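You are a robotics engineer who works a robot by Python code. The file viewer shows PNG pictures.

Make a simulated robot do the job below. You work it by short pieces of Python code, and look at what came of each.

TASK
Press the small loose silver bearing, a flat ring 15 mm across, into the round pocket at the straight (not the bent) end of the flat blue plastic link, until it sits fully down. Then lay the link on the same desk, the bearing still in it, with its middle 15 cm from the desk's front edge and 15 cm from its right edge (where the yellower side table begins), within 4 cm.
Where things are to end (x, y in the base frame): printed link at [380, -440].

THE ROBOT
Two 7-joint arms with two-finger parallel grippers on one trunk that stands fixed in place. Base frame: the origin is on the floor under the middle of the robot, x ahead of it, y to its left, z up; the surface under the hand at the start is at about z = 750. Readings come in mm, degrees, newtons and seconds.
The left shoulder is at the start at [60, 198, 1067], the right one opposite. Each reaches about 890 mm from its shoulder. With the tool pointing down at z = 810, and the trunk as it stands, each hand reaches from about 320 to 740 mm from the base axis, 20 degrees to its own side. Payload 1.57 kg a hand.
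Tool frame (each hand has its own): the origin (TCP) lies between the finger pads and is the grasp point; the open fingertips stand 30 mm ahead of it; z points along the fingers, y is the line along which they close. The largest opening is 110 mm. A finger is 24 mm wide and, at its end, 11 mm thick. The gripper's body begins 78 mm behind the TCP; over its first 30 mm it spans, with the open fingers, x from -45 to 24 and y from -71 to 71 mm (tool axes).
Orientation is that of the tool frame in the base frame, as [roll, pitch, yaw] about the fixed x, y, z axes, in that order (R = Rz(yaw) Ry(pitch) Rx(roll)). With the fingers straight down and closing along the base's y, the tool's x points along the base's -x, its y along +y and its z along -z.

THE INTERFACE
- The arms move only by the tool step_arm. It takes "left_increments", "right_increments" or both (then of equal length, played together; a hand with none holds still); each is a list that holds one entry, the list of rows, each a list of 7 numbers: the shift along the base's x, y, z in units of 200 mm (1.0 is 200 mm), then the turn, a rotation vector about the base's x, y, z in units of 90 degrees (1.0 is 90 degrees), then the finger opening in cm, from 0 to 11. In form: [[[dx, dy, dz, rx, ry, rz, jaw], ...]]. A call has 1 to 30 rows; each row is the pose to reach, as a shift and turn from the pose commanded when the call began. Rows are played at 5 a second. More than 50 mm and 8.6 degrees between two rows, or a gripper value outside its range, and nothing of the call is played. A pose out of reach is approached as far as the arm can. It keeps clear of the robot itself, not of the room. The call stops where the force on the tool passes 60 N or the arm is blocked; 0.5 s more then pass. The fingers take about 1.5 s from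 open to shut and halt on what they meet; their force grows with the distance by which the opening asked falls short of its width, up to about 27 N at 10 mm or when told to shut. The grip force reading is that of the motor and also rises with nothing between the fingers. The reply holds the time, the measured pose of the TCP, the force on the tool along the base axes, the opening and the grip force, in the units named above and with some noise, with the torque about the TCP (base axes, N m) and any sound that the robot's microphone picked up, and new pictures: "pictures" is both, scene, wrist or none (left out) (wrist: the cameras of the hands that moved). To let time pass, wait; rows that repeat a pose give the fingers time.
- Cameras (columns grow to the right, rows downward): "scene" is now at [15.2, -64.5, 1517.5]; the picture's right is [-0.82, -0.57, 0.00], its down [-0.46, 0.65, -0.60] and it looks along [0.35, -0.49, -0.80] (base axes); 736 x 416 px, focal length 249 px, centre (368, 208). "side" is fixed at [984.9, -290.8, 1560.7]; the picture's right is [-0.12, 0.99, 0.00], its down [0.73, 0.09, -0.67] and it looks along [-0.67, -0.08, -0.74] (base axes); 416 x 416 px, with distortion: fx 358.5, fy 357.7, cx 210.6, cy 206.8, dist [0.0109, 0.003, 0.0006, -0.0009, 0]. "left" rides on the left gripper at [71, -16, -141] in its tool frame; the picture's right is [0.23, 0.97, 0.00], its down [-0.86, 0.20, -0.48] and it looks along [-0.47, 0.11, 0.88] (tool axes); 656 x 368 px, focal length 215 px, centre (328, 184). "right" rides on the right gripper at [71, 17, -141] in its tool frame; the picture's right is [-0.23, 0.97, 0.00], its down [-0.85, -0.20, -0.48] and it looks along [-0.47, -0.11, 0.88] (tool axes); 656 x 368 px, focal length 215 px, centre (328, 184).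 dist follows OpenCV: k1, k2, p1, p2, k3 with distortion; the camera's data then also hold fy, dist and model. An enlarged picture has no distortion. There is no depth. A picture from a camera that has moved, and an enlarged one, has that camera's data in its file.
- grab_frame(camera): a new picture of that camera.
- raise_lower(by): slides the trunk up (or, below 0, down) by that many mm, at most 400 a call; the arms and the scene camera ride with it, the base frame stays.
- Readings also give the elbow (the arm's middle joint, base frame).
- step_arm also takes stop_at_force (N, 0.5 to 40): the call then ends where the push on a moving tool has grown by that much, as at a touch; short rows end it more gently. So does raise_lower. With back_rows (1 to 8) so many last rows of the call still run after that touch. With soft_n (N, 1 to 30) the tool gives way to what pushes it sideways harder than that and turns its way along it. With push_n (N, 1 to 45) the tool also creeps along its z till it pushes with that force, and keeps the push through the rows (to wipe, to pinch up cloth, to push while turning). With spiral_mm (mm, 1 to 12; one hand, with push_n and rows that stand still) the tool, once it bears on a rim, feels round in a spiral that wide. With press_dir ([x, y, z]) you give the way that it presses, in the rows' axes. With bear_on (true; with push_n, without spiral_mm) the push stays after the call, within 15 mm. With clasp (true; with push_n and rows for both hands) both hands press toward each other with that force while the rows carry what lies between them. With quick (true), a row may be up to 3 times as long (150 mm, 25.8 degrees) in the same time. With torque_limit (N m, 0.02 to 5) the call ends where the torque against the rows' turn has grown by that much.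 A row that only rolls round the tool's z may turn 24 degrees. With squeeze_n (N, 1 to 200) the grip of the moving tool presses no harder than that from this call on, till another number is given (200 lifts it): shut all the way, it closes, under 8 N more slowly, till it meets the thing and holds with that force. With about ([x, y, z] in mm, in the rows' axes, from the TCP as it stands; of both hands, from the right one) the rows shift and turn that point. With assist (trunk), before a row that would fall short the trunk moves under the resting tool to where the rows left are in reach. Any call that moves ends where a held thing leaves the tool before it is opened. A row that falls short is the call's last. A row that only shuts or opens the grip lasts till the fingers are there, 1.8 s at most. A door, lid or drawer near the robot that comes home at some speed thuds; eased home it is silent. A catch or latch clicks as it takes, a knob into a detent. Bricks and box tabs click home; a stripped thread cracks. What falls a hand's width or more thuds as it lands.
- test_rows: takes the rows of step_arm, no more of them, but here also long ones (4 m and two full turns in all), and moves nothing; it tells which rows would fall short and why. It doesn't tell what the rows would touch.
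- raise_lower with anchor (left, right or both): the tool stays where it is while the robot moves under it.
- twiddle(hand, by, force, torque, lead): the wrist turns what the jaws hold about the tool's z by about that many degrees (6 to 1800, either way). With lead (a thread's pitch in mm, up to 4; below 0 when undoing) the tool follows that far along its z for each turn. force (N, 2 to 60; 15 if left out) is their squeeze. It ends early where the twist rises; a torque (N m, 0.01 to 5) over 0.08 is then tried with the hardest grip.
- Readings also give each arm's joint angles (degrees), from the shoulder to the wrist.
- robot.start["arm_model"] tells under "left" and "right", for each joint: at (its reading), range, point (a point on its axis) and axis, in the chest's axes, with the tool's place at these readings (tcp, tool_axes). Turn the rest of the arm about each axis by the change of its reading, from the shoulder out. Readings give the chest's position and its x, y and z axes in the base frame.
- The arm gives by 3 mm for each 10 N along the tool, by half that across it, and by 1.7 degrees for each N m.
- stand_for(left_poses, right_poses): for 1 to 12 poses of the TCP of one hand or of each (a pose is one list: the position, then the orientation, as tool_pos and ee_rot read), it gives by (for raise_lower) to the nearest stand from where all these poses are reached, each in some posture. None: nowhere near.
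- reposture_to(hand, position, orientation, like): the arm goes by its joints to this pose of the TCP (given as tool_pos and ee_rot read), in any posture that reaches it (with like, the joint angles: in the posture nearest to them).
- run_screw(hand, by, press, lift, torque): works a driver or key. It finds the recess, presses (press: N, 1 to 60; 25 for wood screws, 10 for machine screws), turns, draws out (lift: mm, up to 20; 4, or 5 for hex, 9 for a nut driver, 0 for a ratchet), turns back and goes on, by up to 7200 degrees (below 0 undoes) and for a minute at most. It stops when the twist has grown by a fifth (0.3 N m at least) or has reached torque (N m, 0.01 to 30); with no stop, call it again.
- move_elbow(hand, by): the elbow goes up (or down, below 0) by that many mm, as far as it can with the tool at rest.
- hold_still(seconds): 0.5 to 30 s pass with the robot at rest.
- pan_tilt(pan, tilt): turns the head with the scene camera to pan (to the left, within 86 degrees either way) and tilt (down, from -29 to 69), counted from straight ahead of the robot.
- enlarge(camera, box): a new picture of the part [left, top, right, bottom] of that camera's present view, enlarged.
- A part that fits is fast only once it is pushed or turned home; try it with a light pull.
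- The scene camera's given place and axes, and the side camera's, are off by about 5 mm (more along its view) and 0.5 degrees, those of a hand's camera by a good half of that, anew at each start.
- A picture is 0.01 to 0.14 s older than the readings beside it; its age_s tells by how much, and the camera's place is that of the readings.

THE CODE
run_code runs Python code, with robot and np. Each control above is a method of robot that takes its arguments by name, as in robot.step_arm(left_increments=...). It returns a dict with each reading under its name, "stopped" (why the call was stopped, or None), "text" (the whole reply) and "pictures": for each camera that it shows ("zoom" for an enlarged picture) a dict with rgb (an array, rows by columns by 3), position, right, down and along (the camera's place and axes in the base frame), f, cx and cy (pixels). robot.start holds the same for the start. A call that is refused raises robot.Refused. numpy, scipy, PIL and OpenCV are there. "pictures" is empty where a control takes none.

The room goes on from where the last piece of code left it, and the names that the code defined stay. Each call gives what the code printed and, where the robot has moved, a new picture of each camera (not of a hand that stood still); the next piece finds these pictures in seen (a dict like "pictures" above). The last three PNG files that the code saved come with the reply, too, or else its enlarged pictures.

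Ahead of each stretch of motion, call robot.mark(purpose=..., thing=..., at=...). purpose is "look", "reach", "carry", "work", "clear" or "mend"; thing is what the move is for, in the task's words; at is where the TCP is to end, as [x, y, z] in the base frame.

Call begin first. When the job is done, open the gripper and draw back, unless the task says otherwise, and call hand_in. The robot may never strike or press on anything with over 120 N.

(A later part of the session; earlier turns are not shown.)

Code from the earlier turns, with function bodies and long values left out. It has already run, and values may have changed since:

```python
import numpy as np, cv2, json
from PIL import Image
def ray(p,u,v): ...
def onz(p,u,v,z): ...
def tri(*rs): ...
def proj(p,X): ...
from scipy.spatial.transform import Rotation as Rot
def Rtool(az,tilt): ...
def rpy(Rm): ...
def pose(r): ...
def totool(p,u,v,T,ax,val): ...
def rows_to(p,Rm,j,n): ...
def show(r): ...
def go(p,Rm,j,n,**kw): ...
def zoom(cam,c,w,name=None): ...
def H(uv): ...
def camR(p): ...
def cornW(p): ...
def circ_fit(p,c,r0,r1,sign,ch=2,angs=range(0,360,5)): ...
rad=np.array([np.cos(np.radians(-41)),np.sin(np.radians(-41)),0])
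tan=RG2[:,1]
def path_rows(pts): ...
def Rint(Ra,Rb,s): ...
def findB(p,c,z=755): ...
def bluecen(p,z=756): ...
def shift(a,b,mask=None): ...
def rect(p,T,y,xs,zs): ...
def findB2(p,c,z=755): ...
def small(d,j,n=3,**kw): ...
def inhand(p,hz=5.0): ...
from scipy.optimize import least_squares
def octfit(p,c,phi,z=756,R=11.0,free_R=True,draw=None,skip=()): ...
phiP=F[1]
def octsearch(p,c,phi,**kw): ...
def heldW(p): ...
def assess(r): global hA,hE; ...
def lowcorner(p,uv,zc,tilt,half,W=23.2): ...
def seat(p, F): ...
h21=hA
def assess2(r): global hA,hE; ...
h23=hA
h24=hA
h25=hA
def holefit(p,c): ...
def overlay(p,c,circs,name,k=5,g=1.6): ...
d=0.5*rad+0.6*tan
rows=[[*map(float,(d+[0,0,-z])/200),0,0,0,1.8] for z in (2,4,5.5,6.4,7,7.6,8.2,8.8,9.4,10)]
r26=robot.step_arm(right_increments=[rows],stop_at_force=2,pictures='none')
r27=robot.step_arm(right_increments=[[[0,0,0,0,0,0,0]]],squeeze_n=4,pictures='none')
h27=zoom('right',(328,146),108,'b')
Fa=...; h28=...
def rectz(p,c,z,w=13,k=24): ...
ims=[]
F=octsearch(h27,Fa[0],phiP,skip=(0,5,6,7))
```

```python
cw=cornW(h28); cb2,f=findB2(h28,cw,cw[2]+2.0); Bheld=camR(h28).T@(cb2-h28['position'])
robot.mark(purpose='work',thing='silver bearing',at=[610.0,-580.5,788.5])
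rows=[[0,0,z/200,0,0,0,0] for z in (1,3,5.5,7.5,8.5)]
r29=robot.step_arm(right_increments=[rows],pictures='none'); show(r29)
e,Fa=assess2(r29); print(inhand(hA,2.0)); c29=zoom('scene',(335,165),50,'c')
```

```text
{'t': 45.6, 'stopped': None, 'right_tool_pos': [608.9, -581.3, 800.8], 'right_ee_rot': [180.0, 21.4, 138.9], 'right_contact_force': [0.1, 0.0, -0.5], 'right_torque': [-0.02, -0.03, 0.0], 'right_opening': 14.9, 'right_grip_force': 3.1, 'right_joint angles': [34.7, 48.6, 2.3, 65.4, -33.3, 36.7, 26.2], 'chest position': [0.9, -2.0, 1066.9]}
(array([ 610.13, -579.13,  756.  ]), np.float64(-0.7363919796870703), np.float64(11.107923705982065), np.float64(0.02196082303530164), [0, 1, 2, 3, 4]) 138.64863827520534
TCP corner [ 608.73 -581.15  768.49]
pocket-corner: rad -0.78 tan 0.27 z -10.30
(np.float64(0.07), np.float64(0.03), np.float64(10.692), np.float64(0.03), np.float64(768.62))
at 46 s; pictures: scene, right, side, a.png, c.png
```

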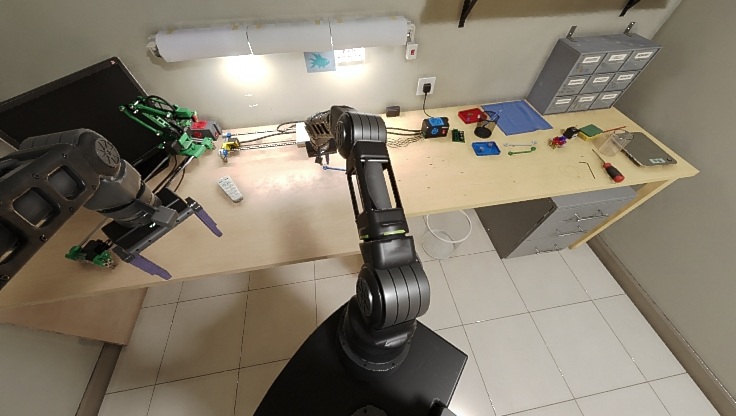

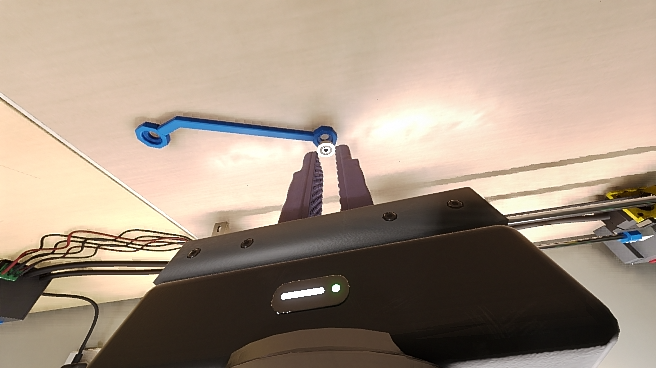

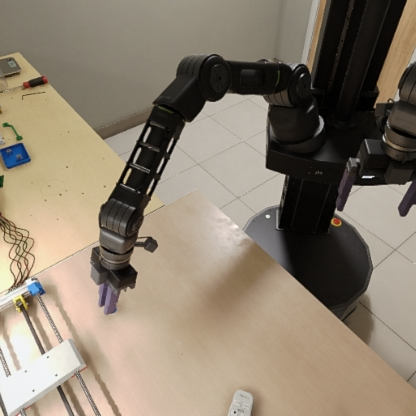

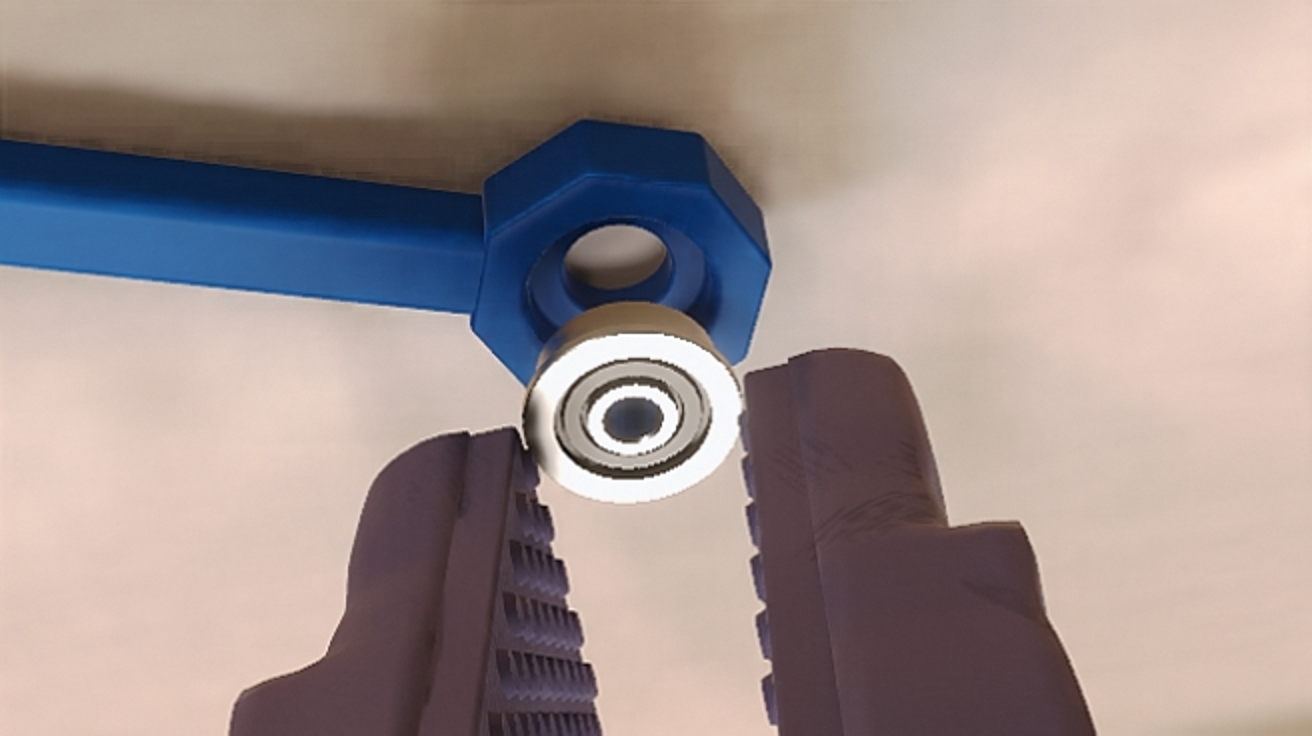

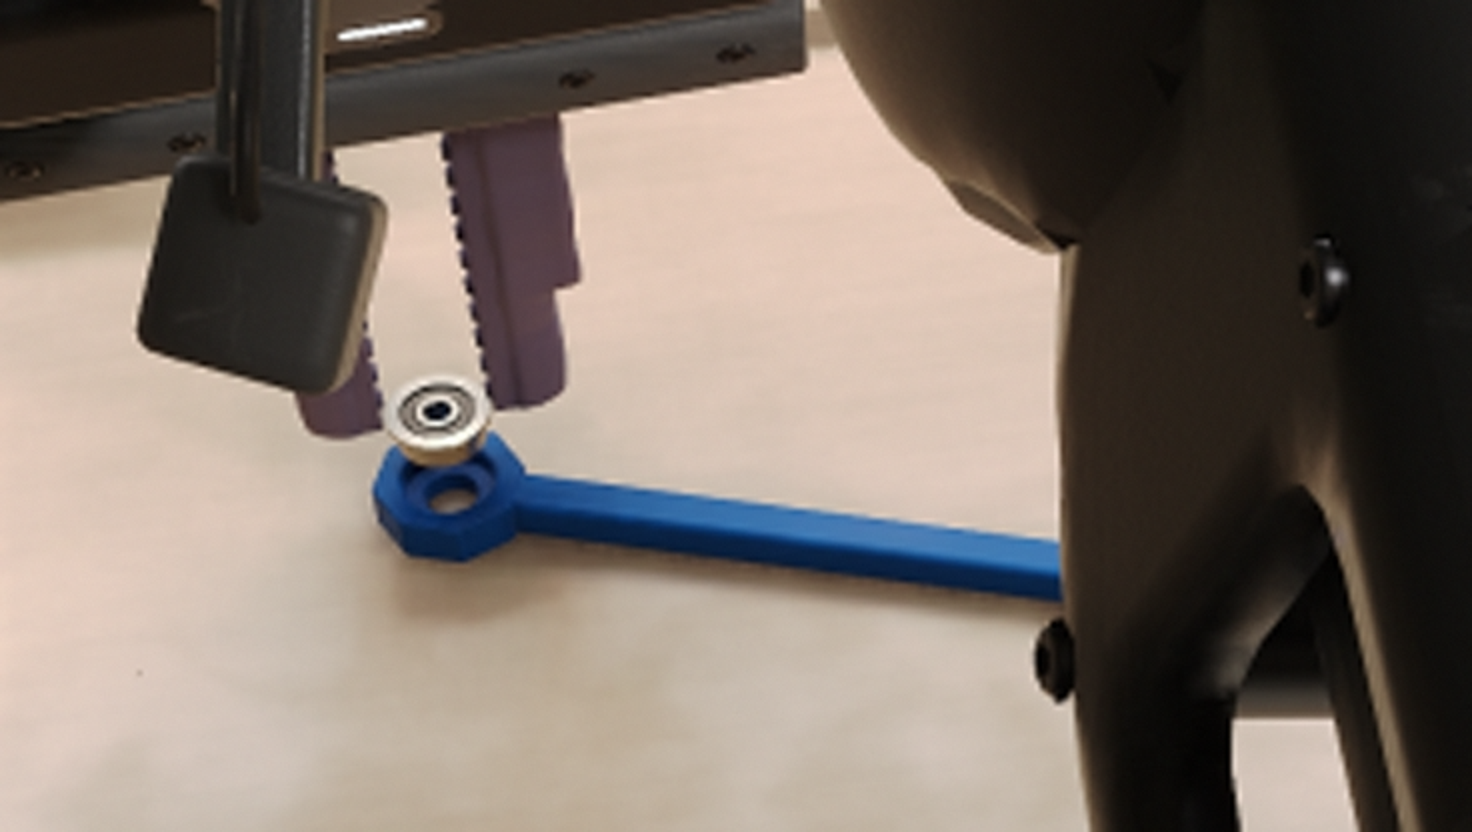

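```python
r30=small(-0.4*rad+0.2*tan+[0,0,-7.0],0,5)
e,Fa=assess2(r30); print(inhand(hA,2.0))
```

```text
{'t': 46.9, 'stopped': None, 'right_tool_pos': [609.8, -581.5, 791.9], 'right_ee_rot': [180.0, 21.4, 138.9], 'right_contact_force': [0.1, 0.4, 0.5], 'right_torque': [0.02, -0.01, 0.02], 'right_opening': 14.9, 'right_grip_force': 3.5, 'right_joint angles': [34.7, 49.2, 2.0, 65.4, -33.4, 36.0, 26.5], 'chest position': [0.9, -2.0, 1066.9]}
(array([ 611.15, -580.11,  756.  ]), np.float64(-0.7275995761032806), np.float64(11.019755492009988), np.float64(0.015377470176651385), [1, 2, 3, 4]) 137.97992539634168
TCP corner [ 609.63 -581.35  759.59]
pocket-corner: rad -0.03 tan -0.10 z -3.48
(np.float64(0.08), np.float64(0.0), np.float64(10.7), np.float64(0.025), np.float64(761.01))
at 47 s; pictures: scene, right, side, a.png
```

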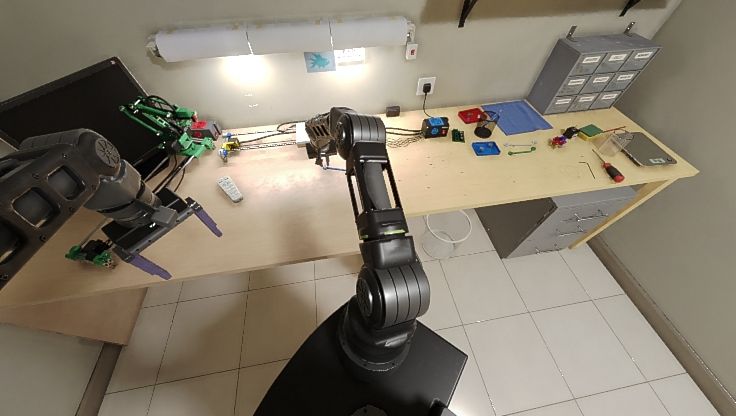

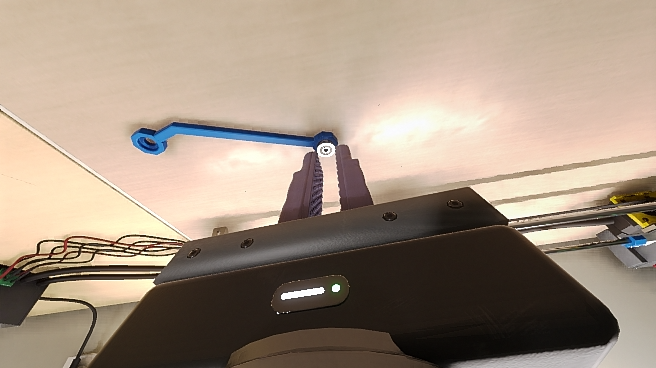

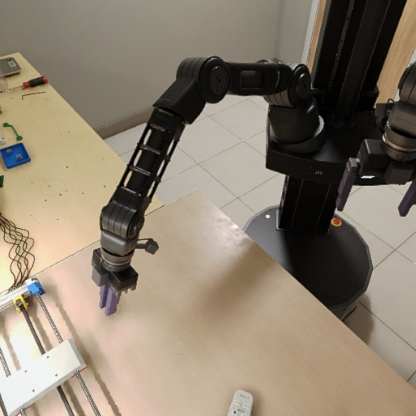

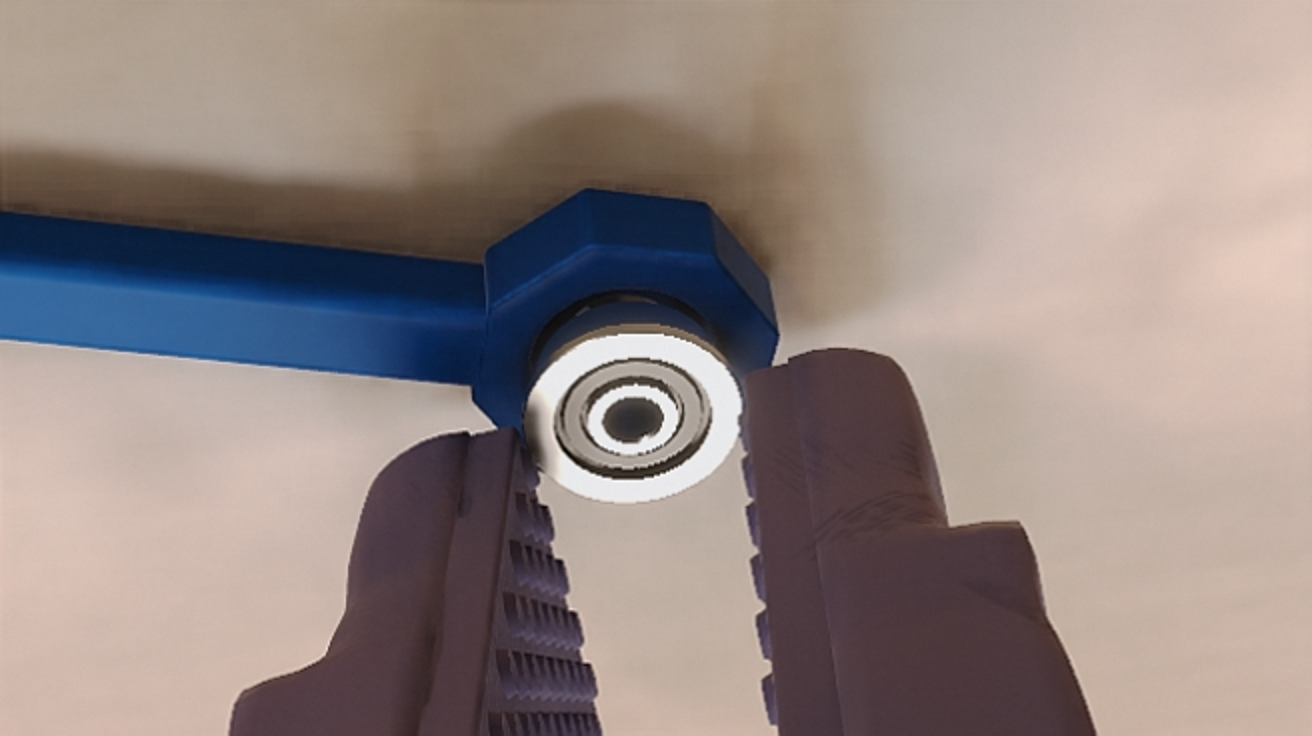

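```python
rows=[[0,0,-z/200,0,0,0,0] for z in (0.5,1.0,1.5,2.0,2.5,3.0,3.5,4.0,4.5,5,5.5,6)]
r31=robot.step_arm(right_increments=[rows],stop_at_force=3,pictures='none'); show(r31)
e,Fa=assess2(r31); h31=hA; print(seat(hA,Fa),inhand(hA,2.0))
```

```text
{'t': 49.5, 'stopped': "stopped in row 11 (right hand): the force on the tool changed by as much as was asked; the commanded pose now lies on the row's line, as far along as the tool got", 'right_tool_pos': [609.6, -579.3, 790.1], 'right_ee_rot': [180.0, 21.4, 138.9], 'right_contact_force': [0.7, 0.2, 0.9], 'right_torque': [-0.01, 0.0, 0.01], 'right_opening': 14.2, 'right_grip_force': 2.4, 'right_joint angles': [34.6, 49.9, 1.9, 64.9, -33.4, 35.8, 26.6], 'chest position': [0.8, -1.9, 1066.9]}
  > stopped in row 11 (right hand): the force on the tool changed by as much as was asked; the commanded pose now lies on the row's line, as far along as the tool got
(array([ 611.16, -578.16,  756.  ]), np.float64(-0.7327035730351618), np.float64(10.998124112339573), np.float64(0.01459972982503029), [2, 3, 4]) 137.8390105428924
TCP corner [ 609.43 -579.15  757.79]
pocket-corner: rad -0.64 tan 0.30 z 0.20
(np.float64(-0.96), array([-0.23, -0.2 ]), (np.float64(11.241), np.float64(0.332), np.int64(72)), array([ 610.93, -578.36,  755.04])) (np.float64(0.65), np.float64(0.45), np.float64(10.889), np.float64(0.243), np.float64(757.15))
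at 49 s; pictures: scene, right, side, a.png
```

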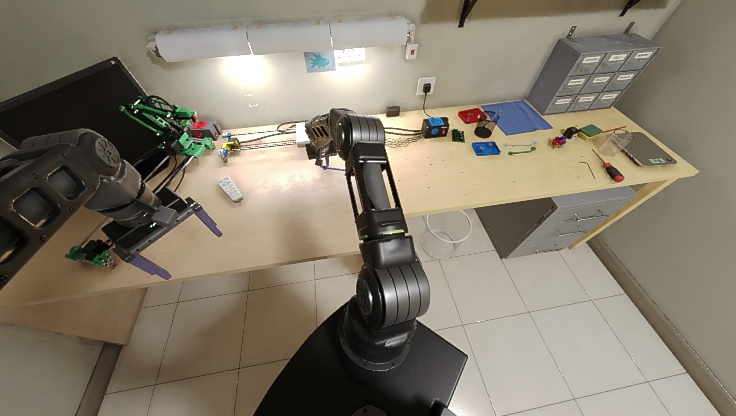

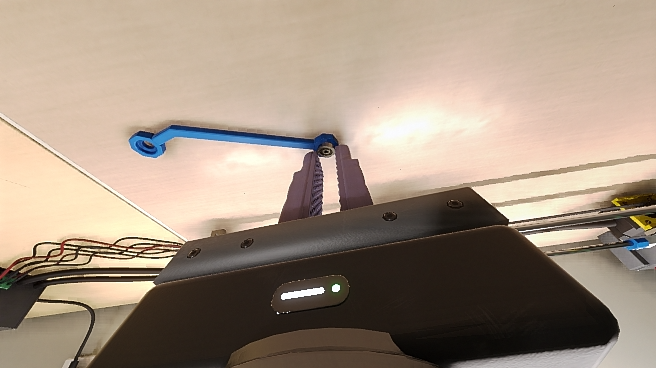

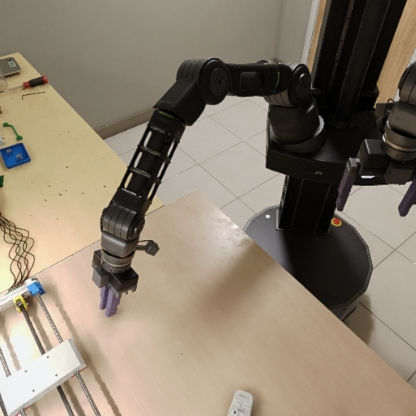

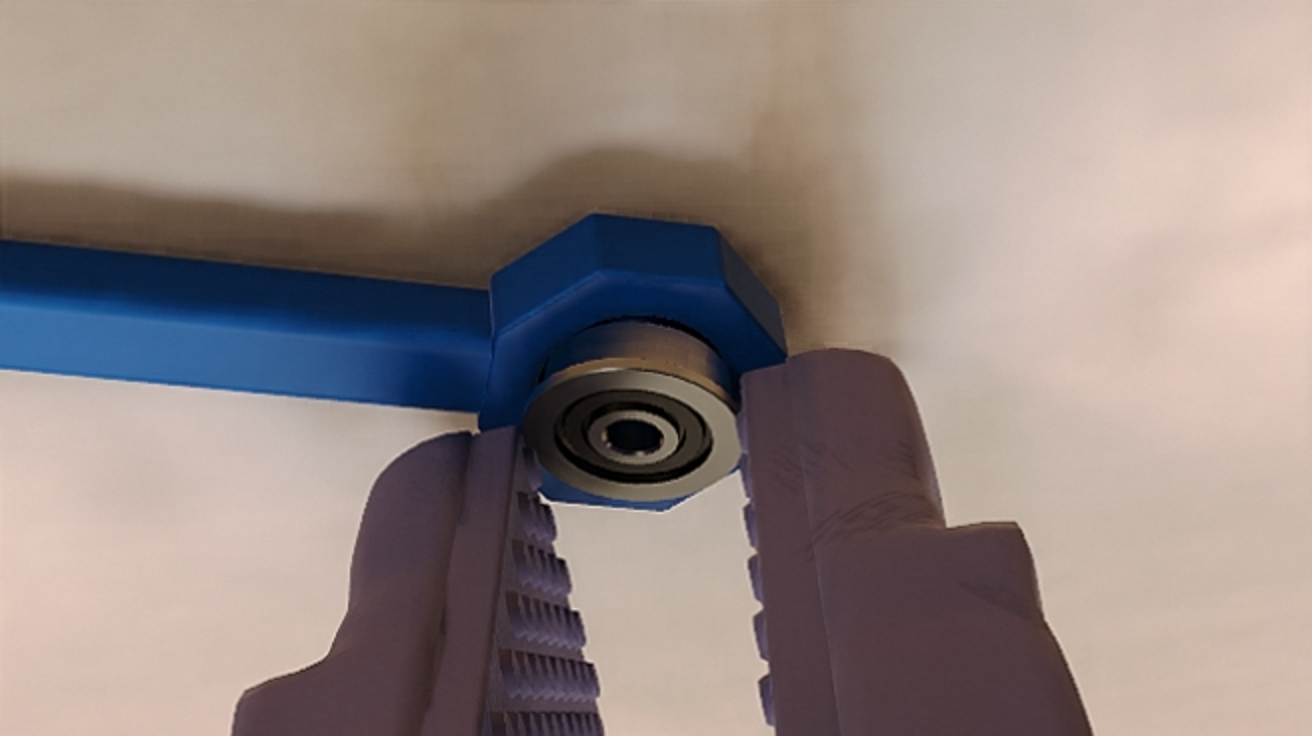

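```python
def fitpose(p,pk):
    # ellipse points of the flange's top (2x px) and of the body's bottom edge
    top=[(524,436),(540,399),(580,375),(632,367),(686,379),(724,406),(739,438),(722,474),(680,495),(630,502),(580,493),(541,470)]
    bot=[(566,345),(595,327),(630,320),(665,326),(700,343)]
    def circ(q,R_,h):
        Rm=Rot.from_rotvec(q[2]*tan+q[3]*rad).as_matrix(); c=pk+q[0]*rad+q[1]*tan+[0,0,q[4]]
        return np.array([proj(p,c+Rm@[R_*np.cos(a),R_*np.sin(a),-h]) for a in np.linspace(0,2*np.pi,720)])
    for zt in (3.0,3.5,4.0):
        def res(q):
            q=[*q,zt]; A=circ(q,7.4,0); B_=circ(q,6.4,5)
            return [np.linalg.norm(A-H(u),axis=1).min() for u in top]+[np.linalg.norm(B_-H(u),axis=1).min() for u in bot]
        s=least_squares(res,[1,0,0.24,0],diff_step=1e-3,x_scale=[1,1,.1,.1]); print(zt,s.x[:2],np.degrees(s.x[2:]),np.std(s.fun))
        t=s.x[2]; print('  near bottom edge: rad %.2f z %.2f'%(s.x[0]-5*np.sin(t)-6.5*np.cos(t),zt-5*np.cos(t)+6.5*np.sin(t)))
fitpose(h31,Fa[0])
overlay(h31,Fa[0]+[0,0,3],[],'a.png',g=2.0); c31=zoom('scene',(328,166),30,'c'); l31=zoom('left',(46,122),60,'b')
```

```text
3.0 [ 1.33 -0.59] [10.25  8.35] 0.6657905625763796
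  near bottom edge: rad -5.96 z -0.76
3.5 [ 0.92 -0.52] [10.41  8.64] 0.6911862508765069
  near bottom edge: rad -6.38 z -0.24
4.0 [ 0.5  -0.46] [10.64  8.72] 0.7244256591292574
  near bottom edge: rad -6.81 z 0.29
at 49 s; pictures: a.png, c.png, b.png
```

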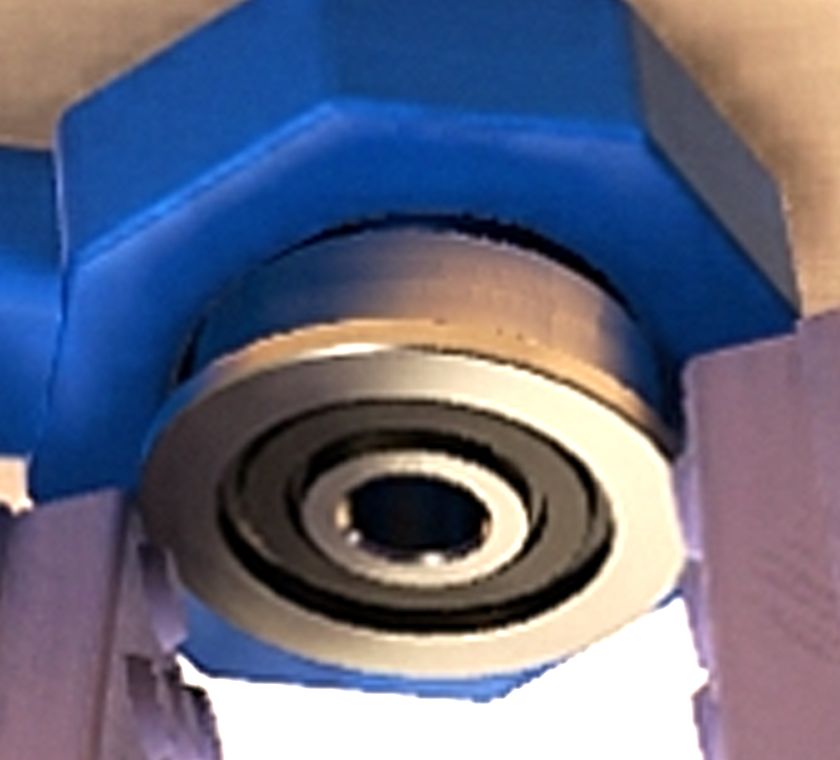

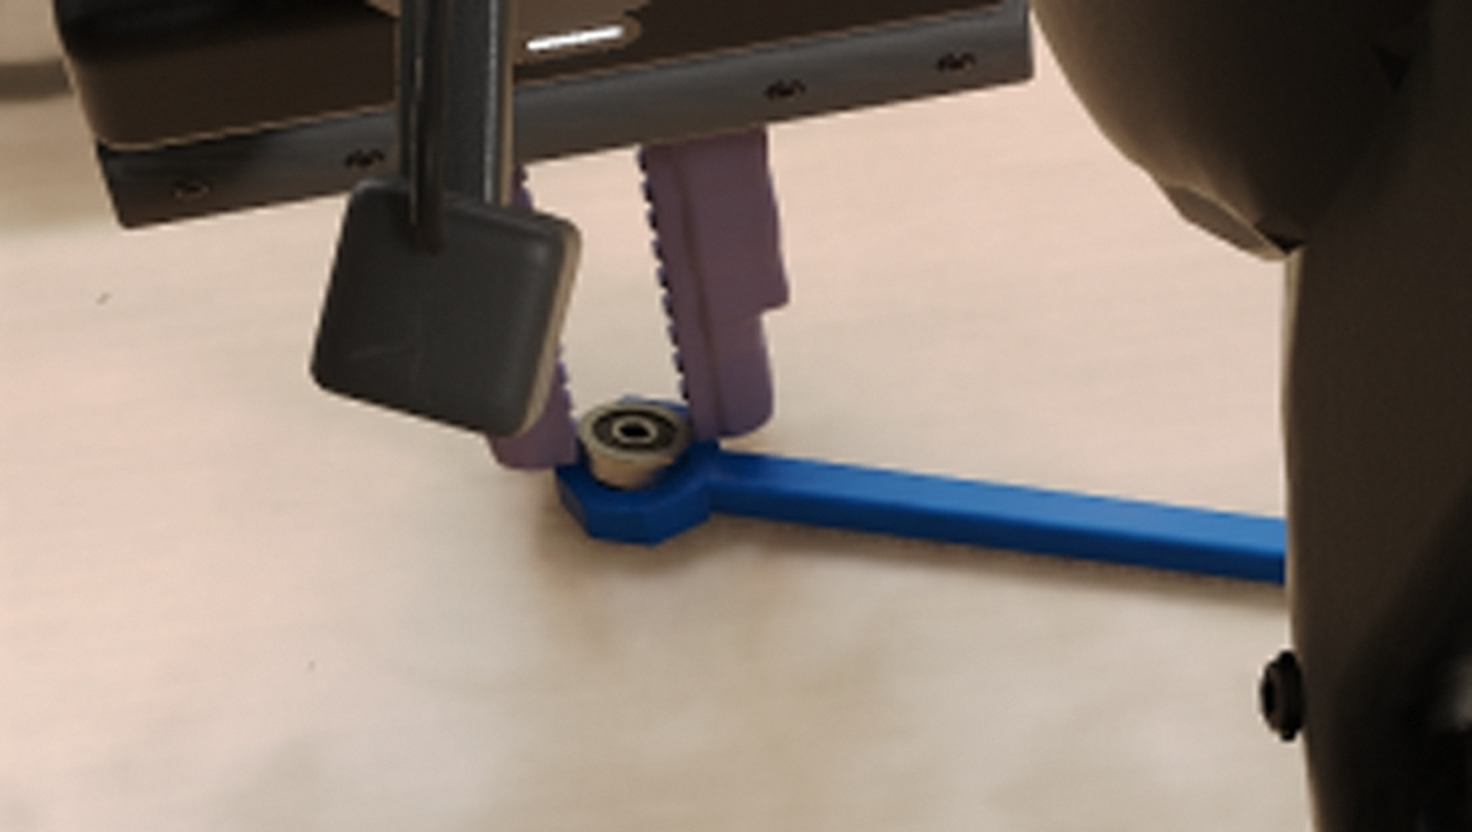

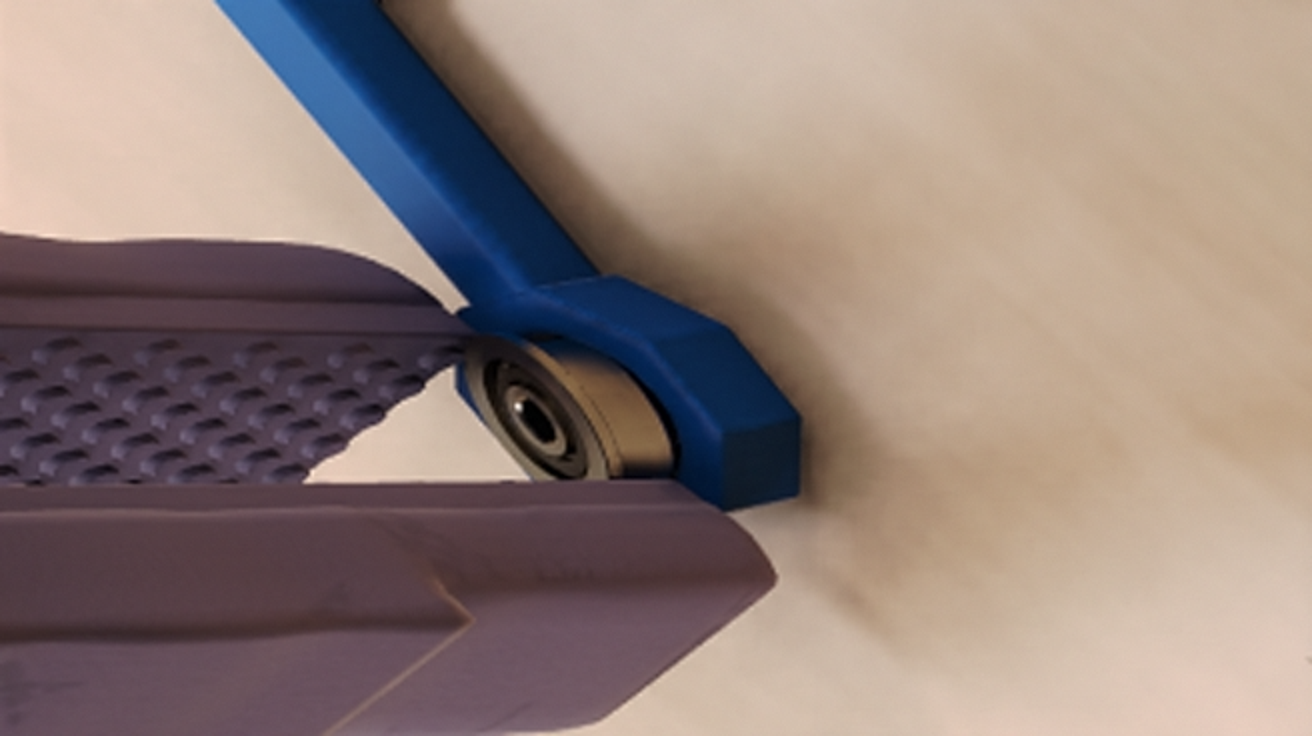

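```python
r32=robot.step_arm(right_increments=[[[0,0,0,0,0,0,1.9]]],pictures='none'); show(r32)
e,Fa=assess2(r32); h32=hA; print(seat(hA,Fa)); l32=zoom('left',(46,122),60,'b')
```

```text
{'t': 50.2, 'stopped': None, 'right_tool_pos': [610.8, -577.9, 789.1], 'right_ee_rot': [180.0, 21.3, 138.9], 'right_contact_force': [0.3, -1.0, 1.9], 'right_torque': [0.01, -0.01, 0.0], 'right_opening': 19.1, 'right_grip_force': 0.2, 'right_joint angles': [34.5, 49.8, 1.8, 65.1, -33.4, 35.9, 26.6], 'chest position': [0.8, -1.9, 1066.9]}
(array([ 611.1 , -578.54,  756.  ]), np.float64(-0.7167069134428137), np.float64(10.823743949374121), np.float64(0.18937843968588255), [0, 1, 2, 3, 4]) 138.059785909001
TCP corner [ 610.59 -577.71  756.79]
pocket-corner: rad -0.35 tan 0.25 z 0.18
(np.float64(2.6), array([-0.13, -0.12]), (np.float64(10.835), np.float64(0.029), np.int64(58)), array([ 610.96, -578.66,  758.6 ]))
at 50 s; pictures: scene, right, side, a.png, b.png
```

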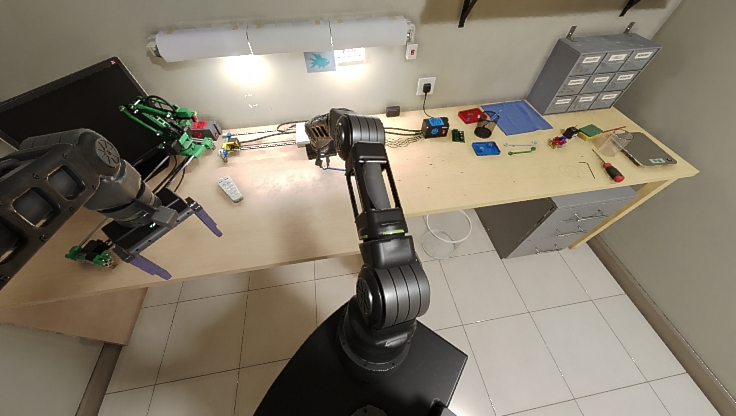

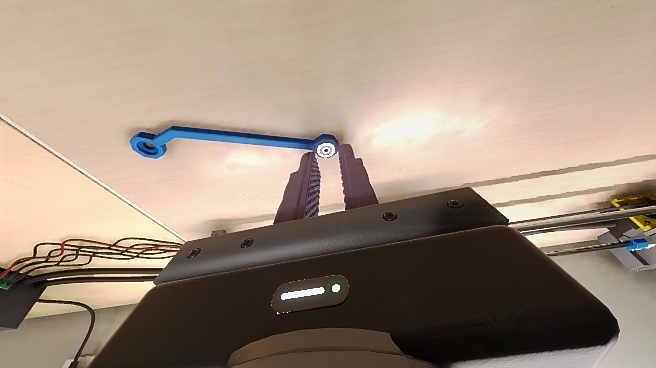

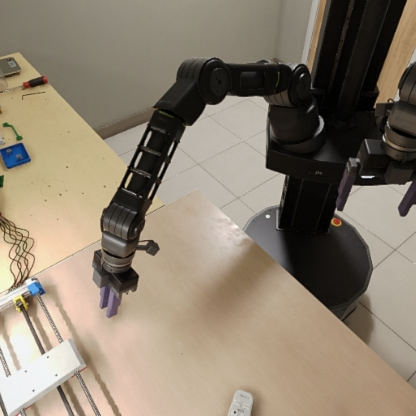

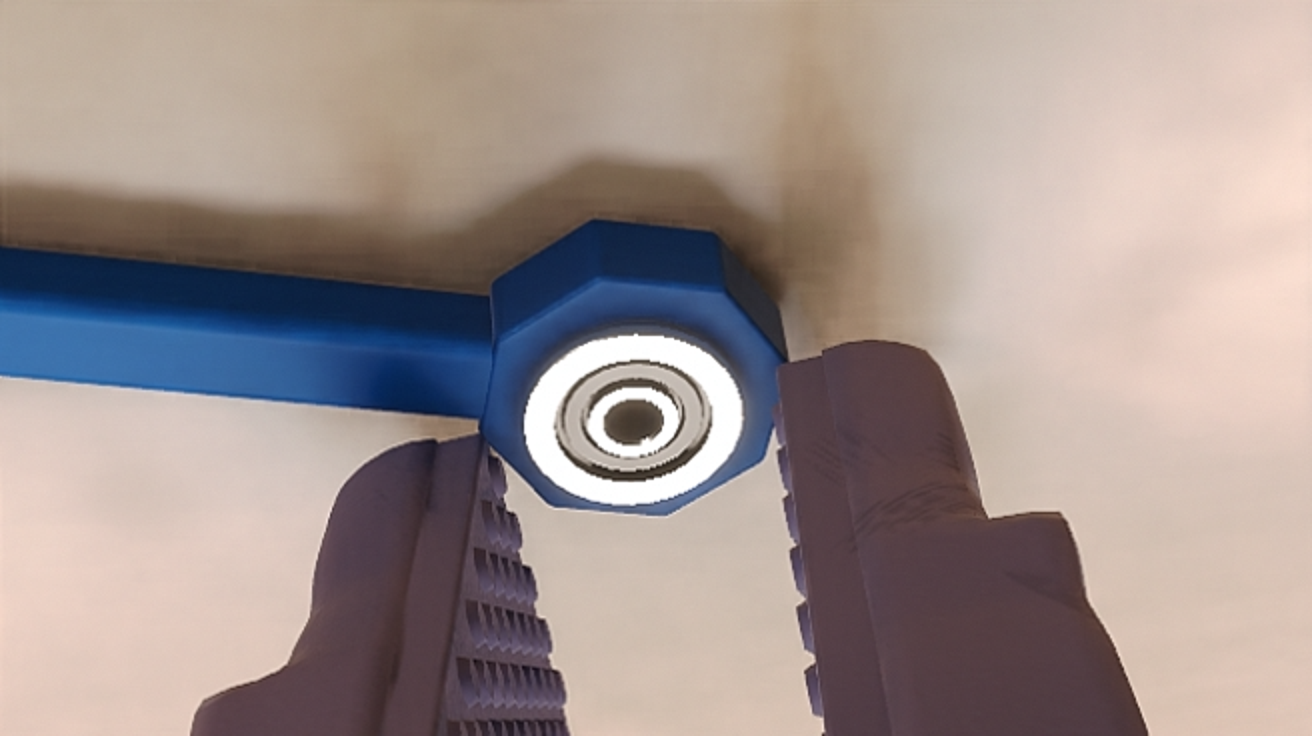

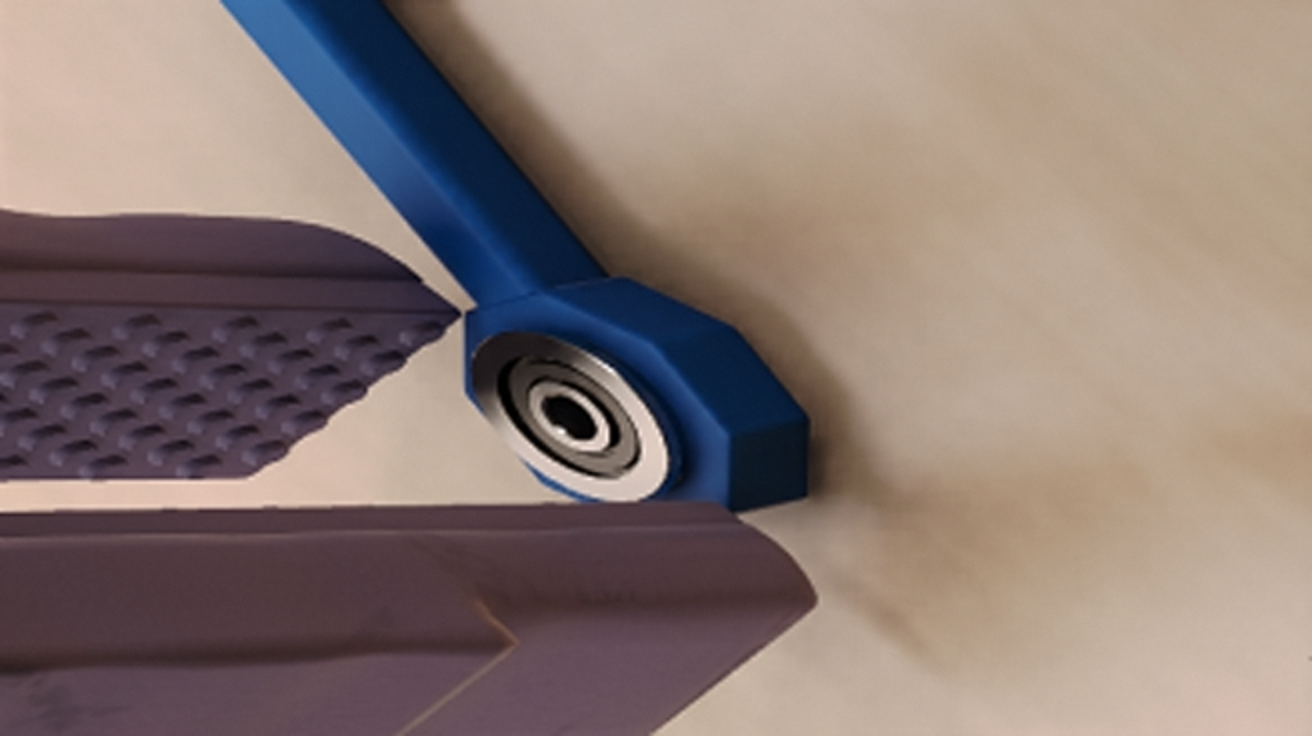

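```python
d=-0.1*rad+0.1*tan
rows=[[*map(float,(d*s+[0,0,z])/200),0,0,0,j] for s,z,j in ((0,2.5,1.9),(0.3,5,1.9),(0.8,6,1.4),(1,6,0),(1,6,0))]
r33=robot.step_arm(right_increments=[rows],squeeze_n=200,pictures='none'); show(r33)
e,Fa=assess2(r33)
if r33['right_opening']<2 and np.linalg.norm(e[:2])<2:
    dxy=np.array([e[0],e[1],0])*0.6
    rows=[[*map(float,(dxy+[0,0,-z])/200),0,0,0,0] for z in (2,4,6,8.5,11,13.5,15.5,17,18,18)]
    r34=robot.step_arm(right_increments=[rows],stop_at_force=30,pictures='none'); show(r34)
    e,Fa=assess2(r34); l34=zoom('left',(46,122),60,'b')
```

```text
{'t': 51.6, 'stopped': None, 'right_tool_pos': [610.0, -579.6, 796.1], 'right_ee_rot': [-179.9, 21.1, 138.9], 'right_contact_force': [-0.3, -0.1, 0.3], 'right_torque': [-0.04, 0.0, 0.03], 'right_opening': 0.0, 'right_grip_force': 19.0, 'right_joint angles': [34.5, 49.2, 2.1, 64.9, -33.1, 36.8, 26.1], 'chest position': [0.9, -2.0, 1066.9]}
(array([ 609.93, -577.16,  756.  ]), np.float64(-0.727293016341859), np.float64(10.957781664533977), np.float64(0.01682778792098448), [1, 2, 3, 4]) 137.04223249424717
TCP corner [ 609.67 -579.38  763.79]
pocket-corner: rad -0.29 tan 0.89 z -6.25
{'t': 53.8, 'stopped': None, 'right_tool_pos': [610.4, -579.5, 790.9], 'right_ee_rot': [-179.9, 21.6, 139.0], 'right_contact_force': [-5.2, 2.2, 22.3], 'right_torque': [0.04, 0.13, 0.02], 'right_opening': 0.0, 'right_grip_force': 19.3, 'right_joint angles': [34.5, 50.2, 1.7, 64.4, -33.2, 35.7, 26.5], 'chest position': [-0.4, -0.1, 1066.9]}
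(array([ 612.22, -578.54,  756.  ]), np.float64(-0.7284646406821639), np.float64(11.126696030595795), np.float64(0.016773102703904155), [1, 2, 3, 4]) 139.0945945229101
TCP corner [ 610.28 -579.46  758.59]
pocket-corner: rad -0.70 tan 0.25 z -1.10
at 54 s; pictures: scene, right, side, a.png, b.png
```

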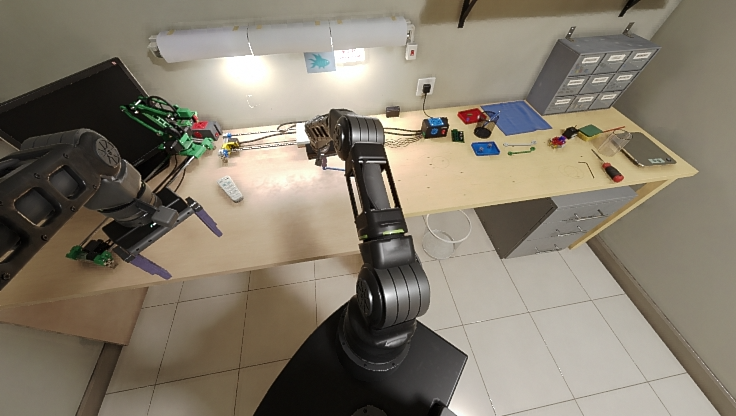

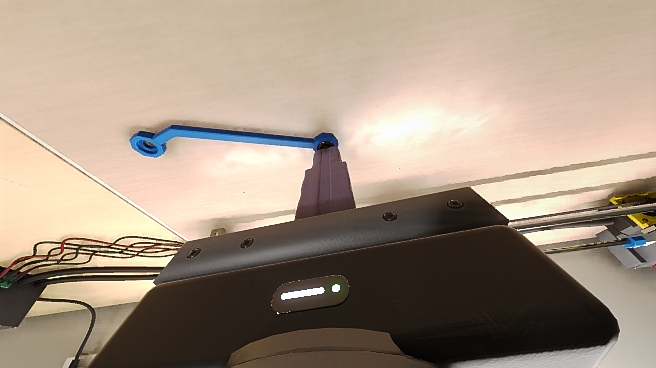

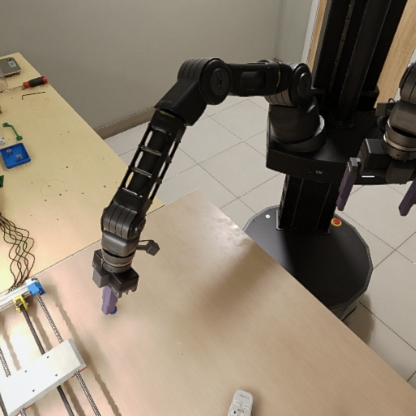

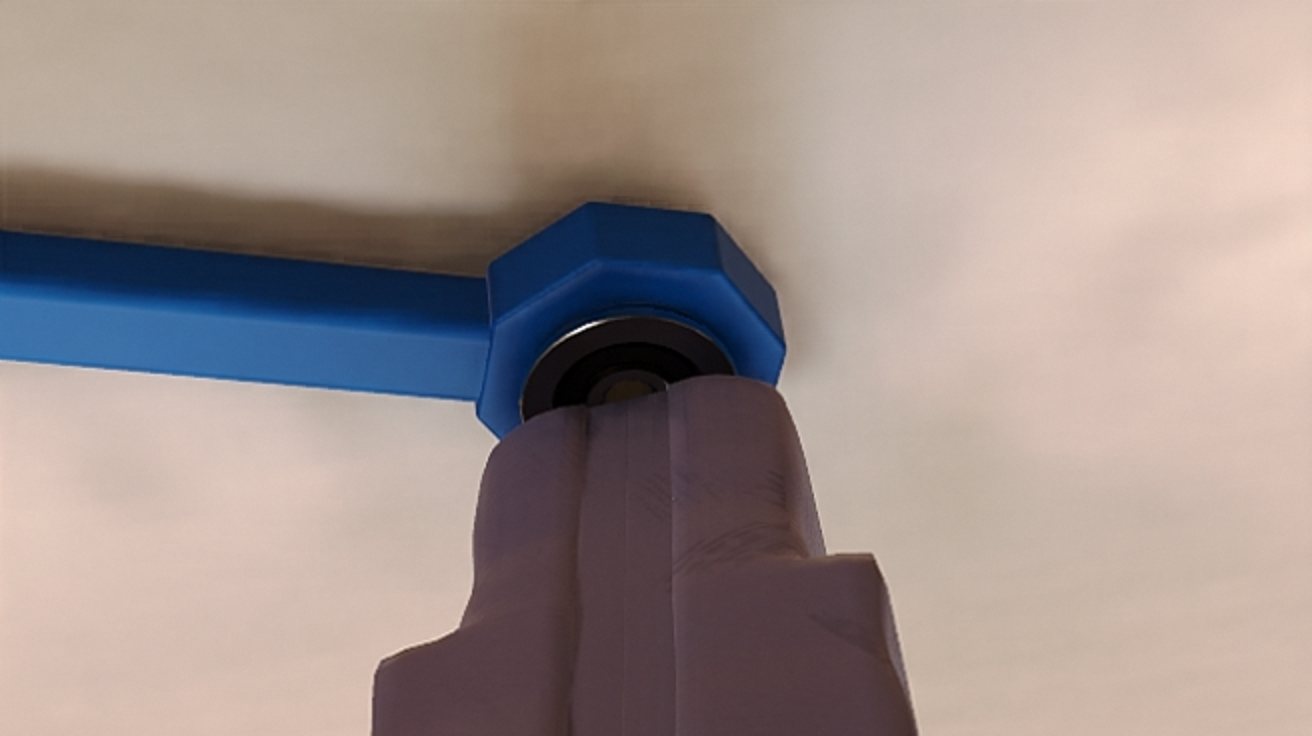

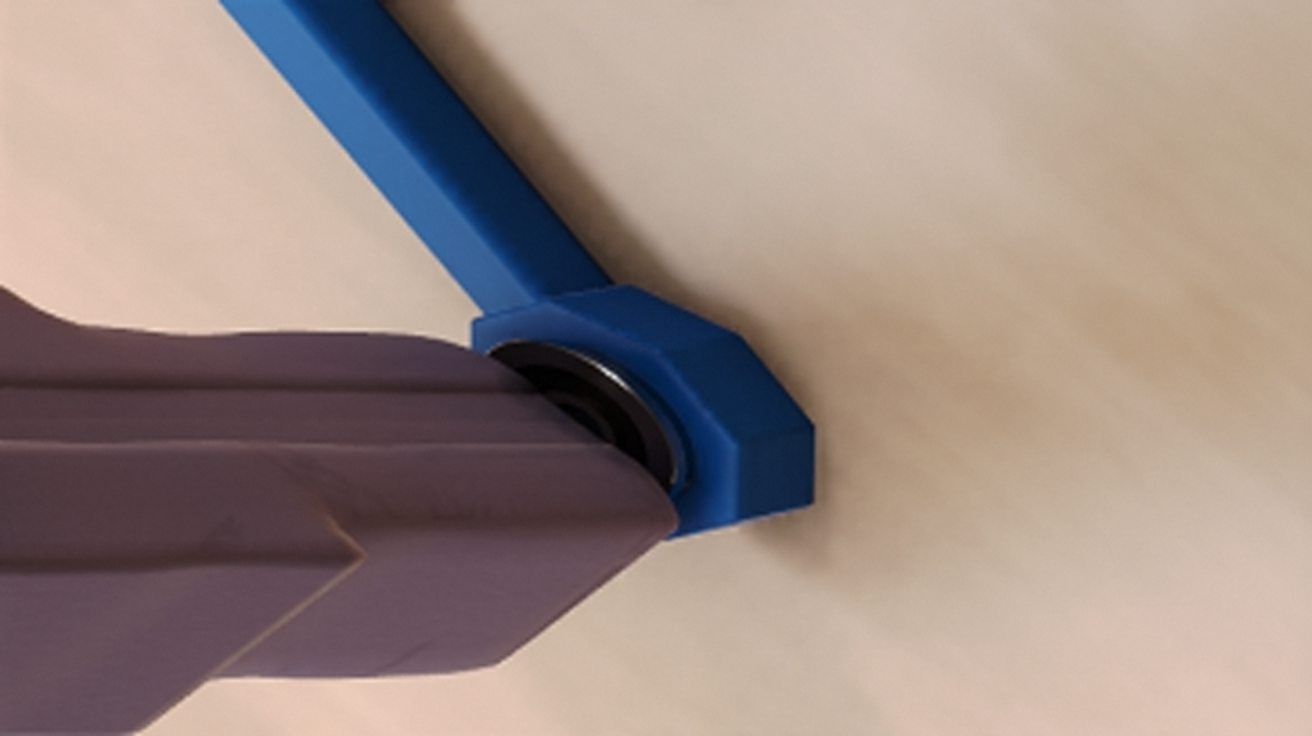

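```python
rows=[[*map(float,(-0.5*s*rad+[0,0,z])/200),0,0,0,j] for s,z,j in ((0,5,0),(0.3,11,0),(0.8,15,0),(1,16,1.8),(1,16,1.8))]
r35=robot.step_arm(right_increments=[rows],pictures='none'); show(r35)
e,Fa=assess2(r35)
if r35['right_opening']>17 and abs(e@tan)<1.5:
    d=0.7*(e@tan)*tan
    rows=[[*map(float,(d+[0,0,-z])/200),0,0,0,1.8] for z in (2,3.4,4.2,4.8,5.4,6,6.6,7.2,7.8)]
    r36=robot.step_arm(right_increments=[rows],stop_at_force=2,pictures='none'); show(r36)
    e,Fa=assess2(r36); h36=hA; print(seat(hA,Fa),inhand(hA,2.0)); l36=zoom('left',(46,122),60,'b')
```

```text
{'t': 55.2, 'stopped': None, 'right_tool_pos': [609.4, -578.7, 792.3], 'right_ee_rot': [180.0, 21.4, 139.0], 'right_contact_force': [-0.3, 0.0, -1.4], 'right_torque': [0.0, -0.01, 0.01], 'right_opening': 17.8, 'right_grip_force': 0.2, 'right_joint angles': [34.3, 49.0, 1.5, 65.8, -33.1, 35.9, 26.5], 'chest position': [1.2, -2.3, 1066.1]}
(array([ 611.65, -577.57,  756.  ]), np.float64(-0.7377836429451804), np.float64(10.911579148550537), np.float64(0.26246178479271254), [0, 1, 2, 3, 4]) 137.44877971864548
TCP corner [ 609.23 -578.55  759.99]
pocket-corner: rad 0.82 tan 0.85 z -3.86
{'t': 56.9, 'stopped': "stopped in row 6 (right hand): the force on the tool changed by as much as was asked; the commanded pose now lies on the row's line, as far along as the tool got", 'right_tool_pos': [611.3, -578.8, 789.6], 'right_ee_rot': [180.0, 21.3, 139.0], 'right_contact_force': [-0.5, -0.7, 1.5], 'right_torque': [0.0, 0.02, -0.02], 'right_opening': 17.8, 'right_grip_force': 0.1, 'right_joint angles': [34.3, 49.8, 1.5, 65.0, -33.0, 35.8, 26.5], 'chest position': [1.0, -2.2, 1066.1]}
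  > stopped in row 6 (right hand): the force on the tool changed by as much as was asked; the commanded pose now lies on the row's line, as far along as the tool got
(array([ 609.89, -575.02,  756.  ]), np.float64(-0.7221025225277553), np.float64(8.340807551257411), np.float64(0.12155919868021185), [2, 3, 4]) 137.45272999617183
TCP corner [ 611.09 -578.61  757.29]
pocket-corner: rad -2.00 tan 0.22 z -0.85
(np.float64(0.73), array([-0.36, -0.32]), (np.float64(11.008), np.float64(0.205), np.int64(60)), array([ 609.53, -575.34,  756.73])) (np.float64(0.3), np.float64(0.05), np.float64(10.685), np.float64(0.034), np.float64(757.81))
at 57 s; pictures: scene, right, side, a.png, b.png
```

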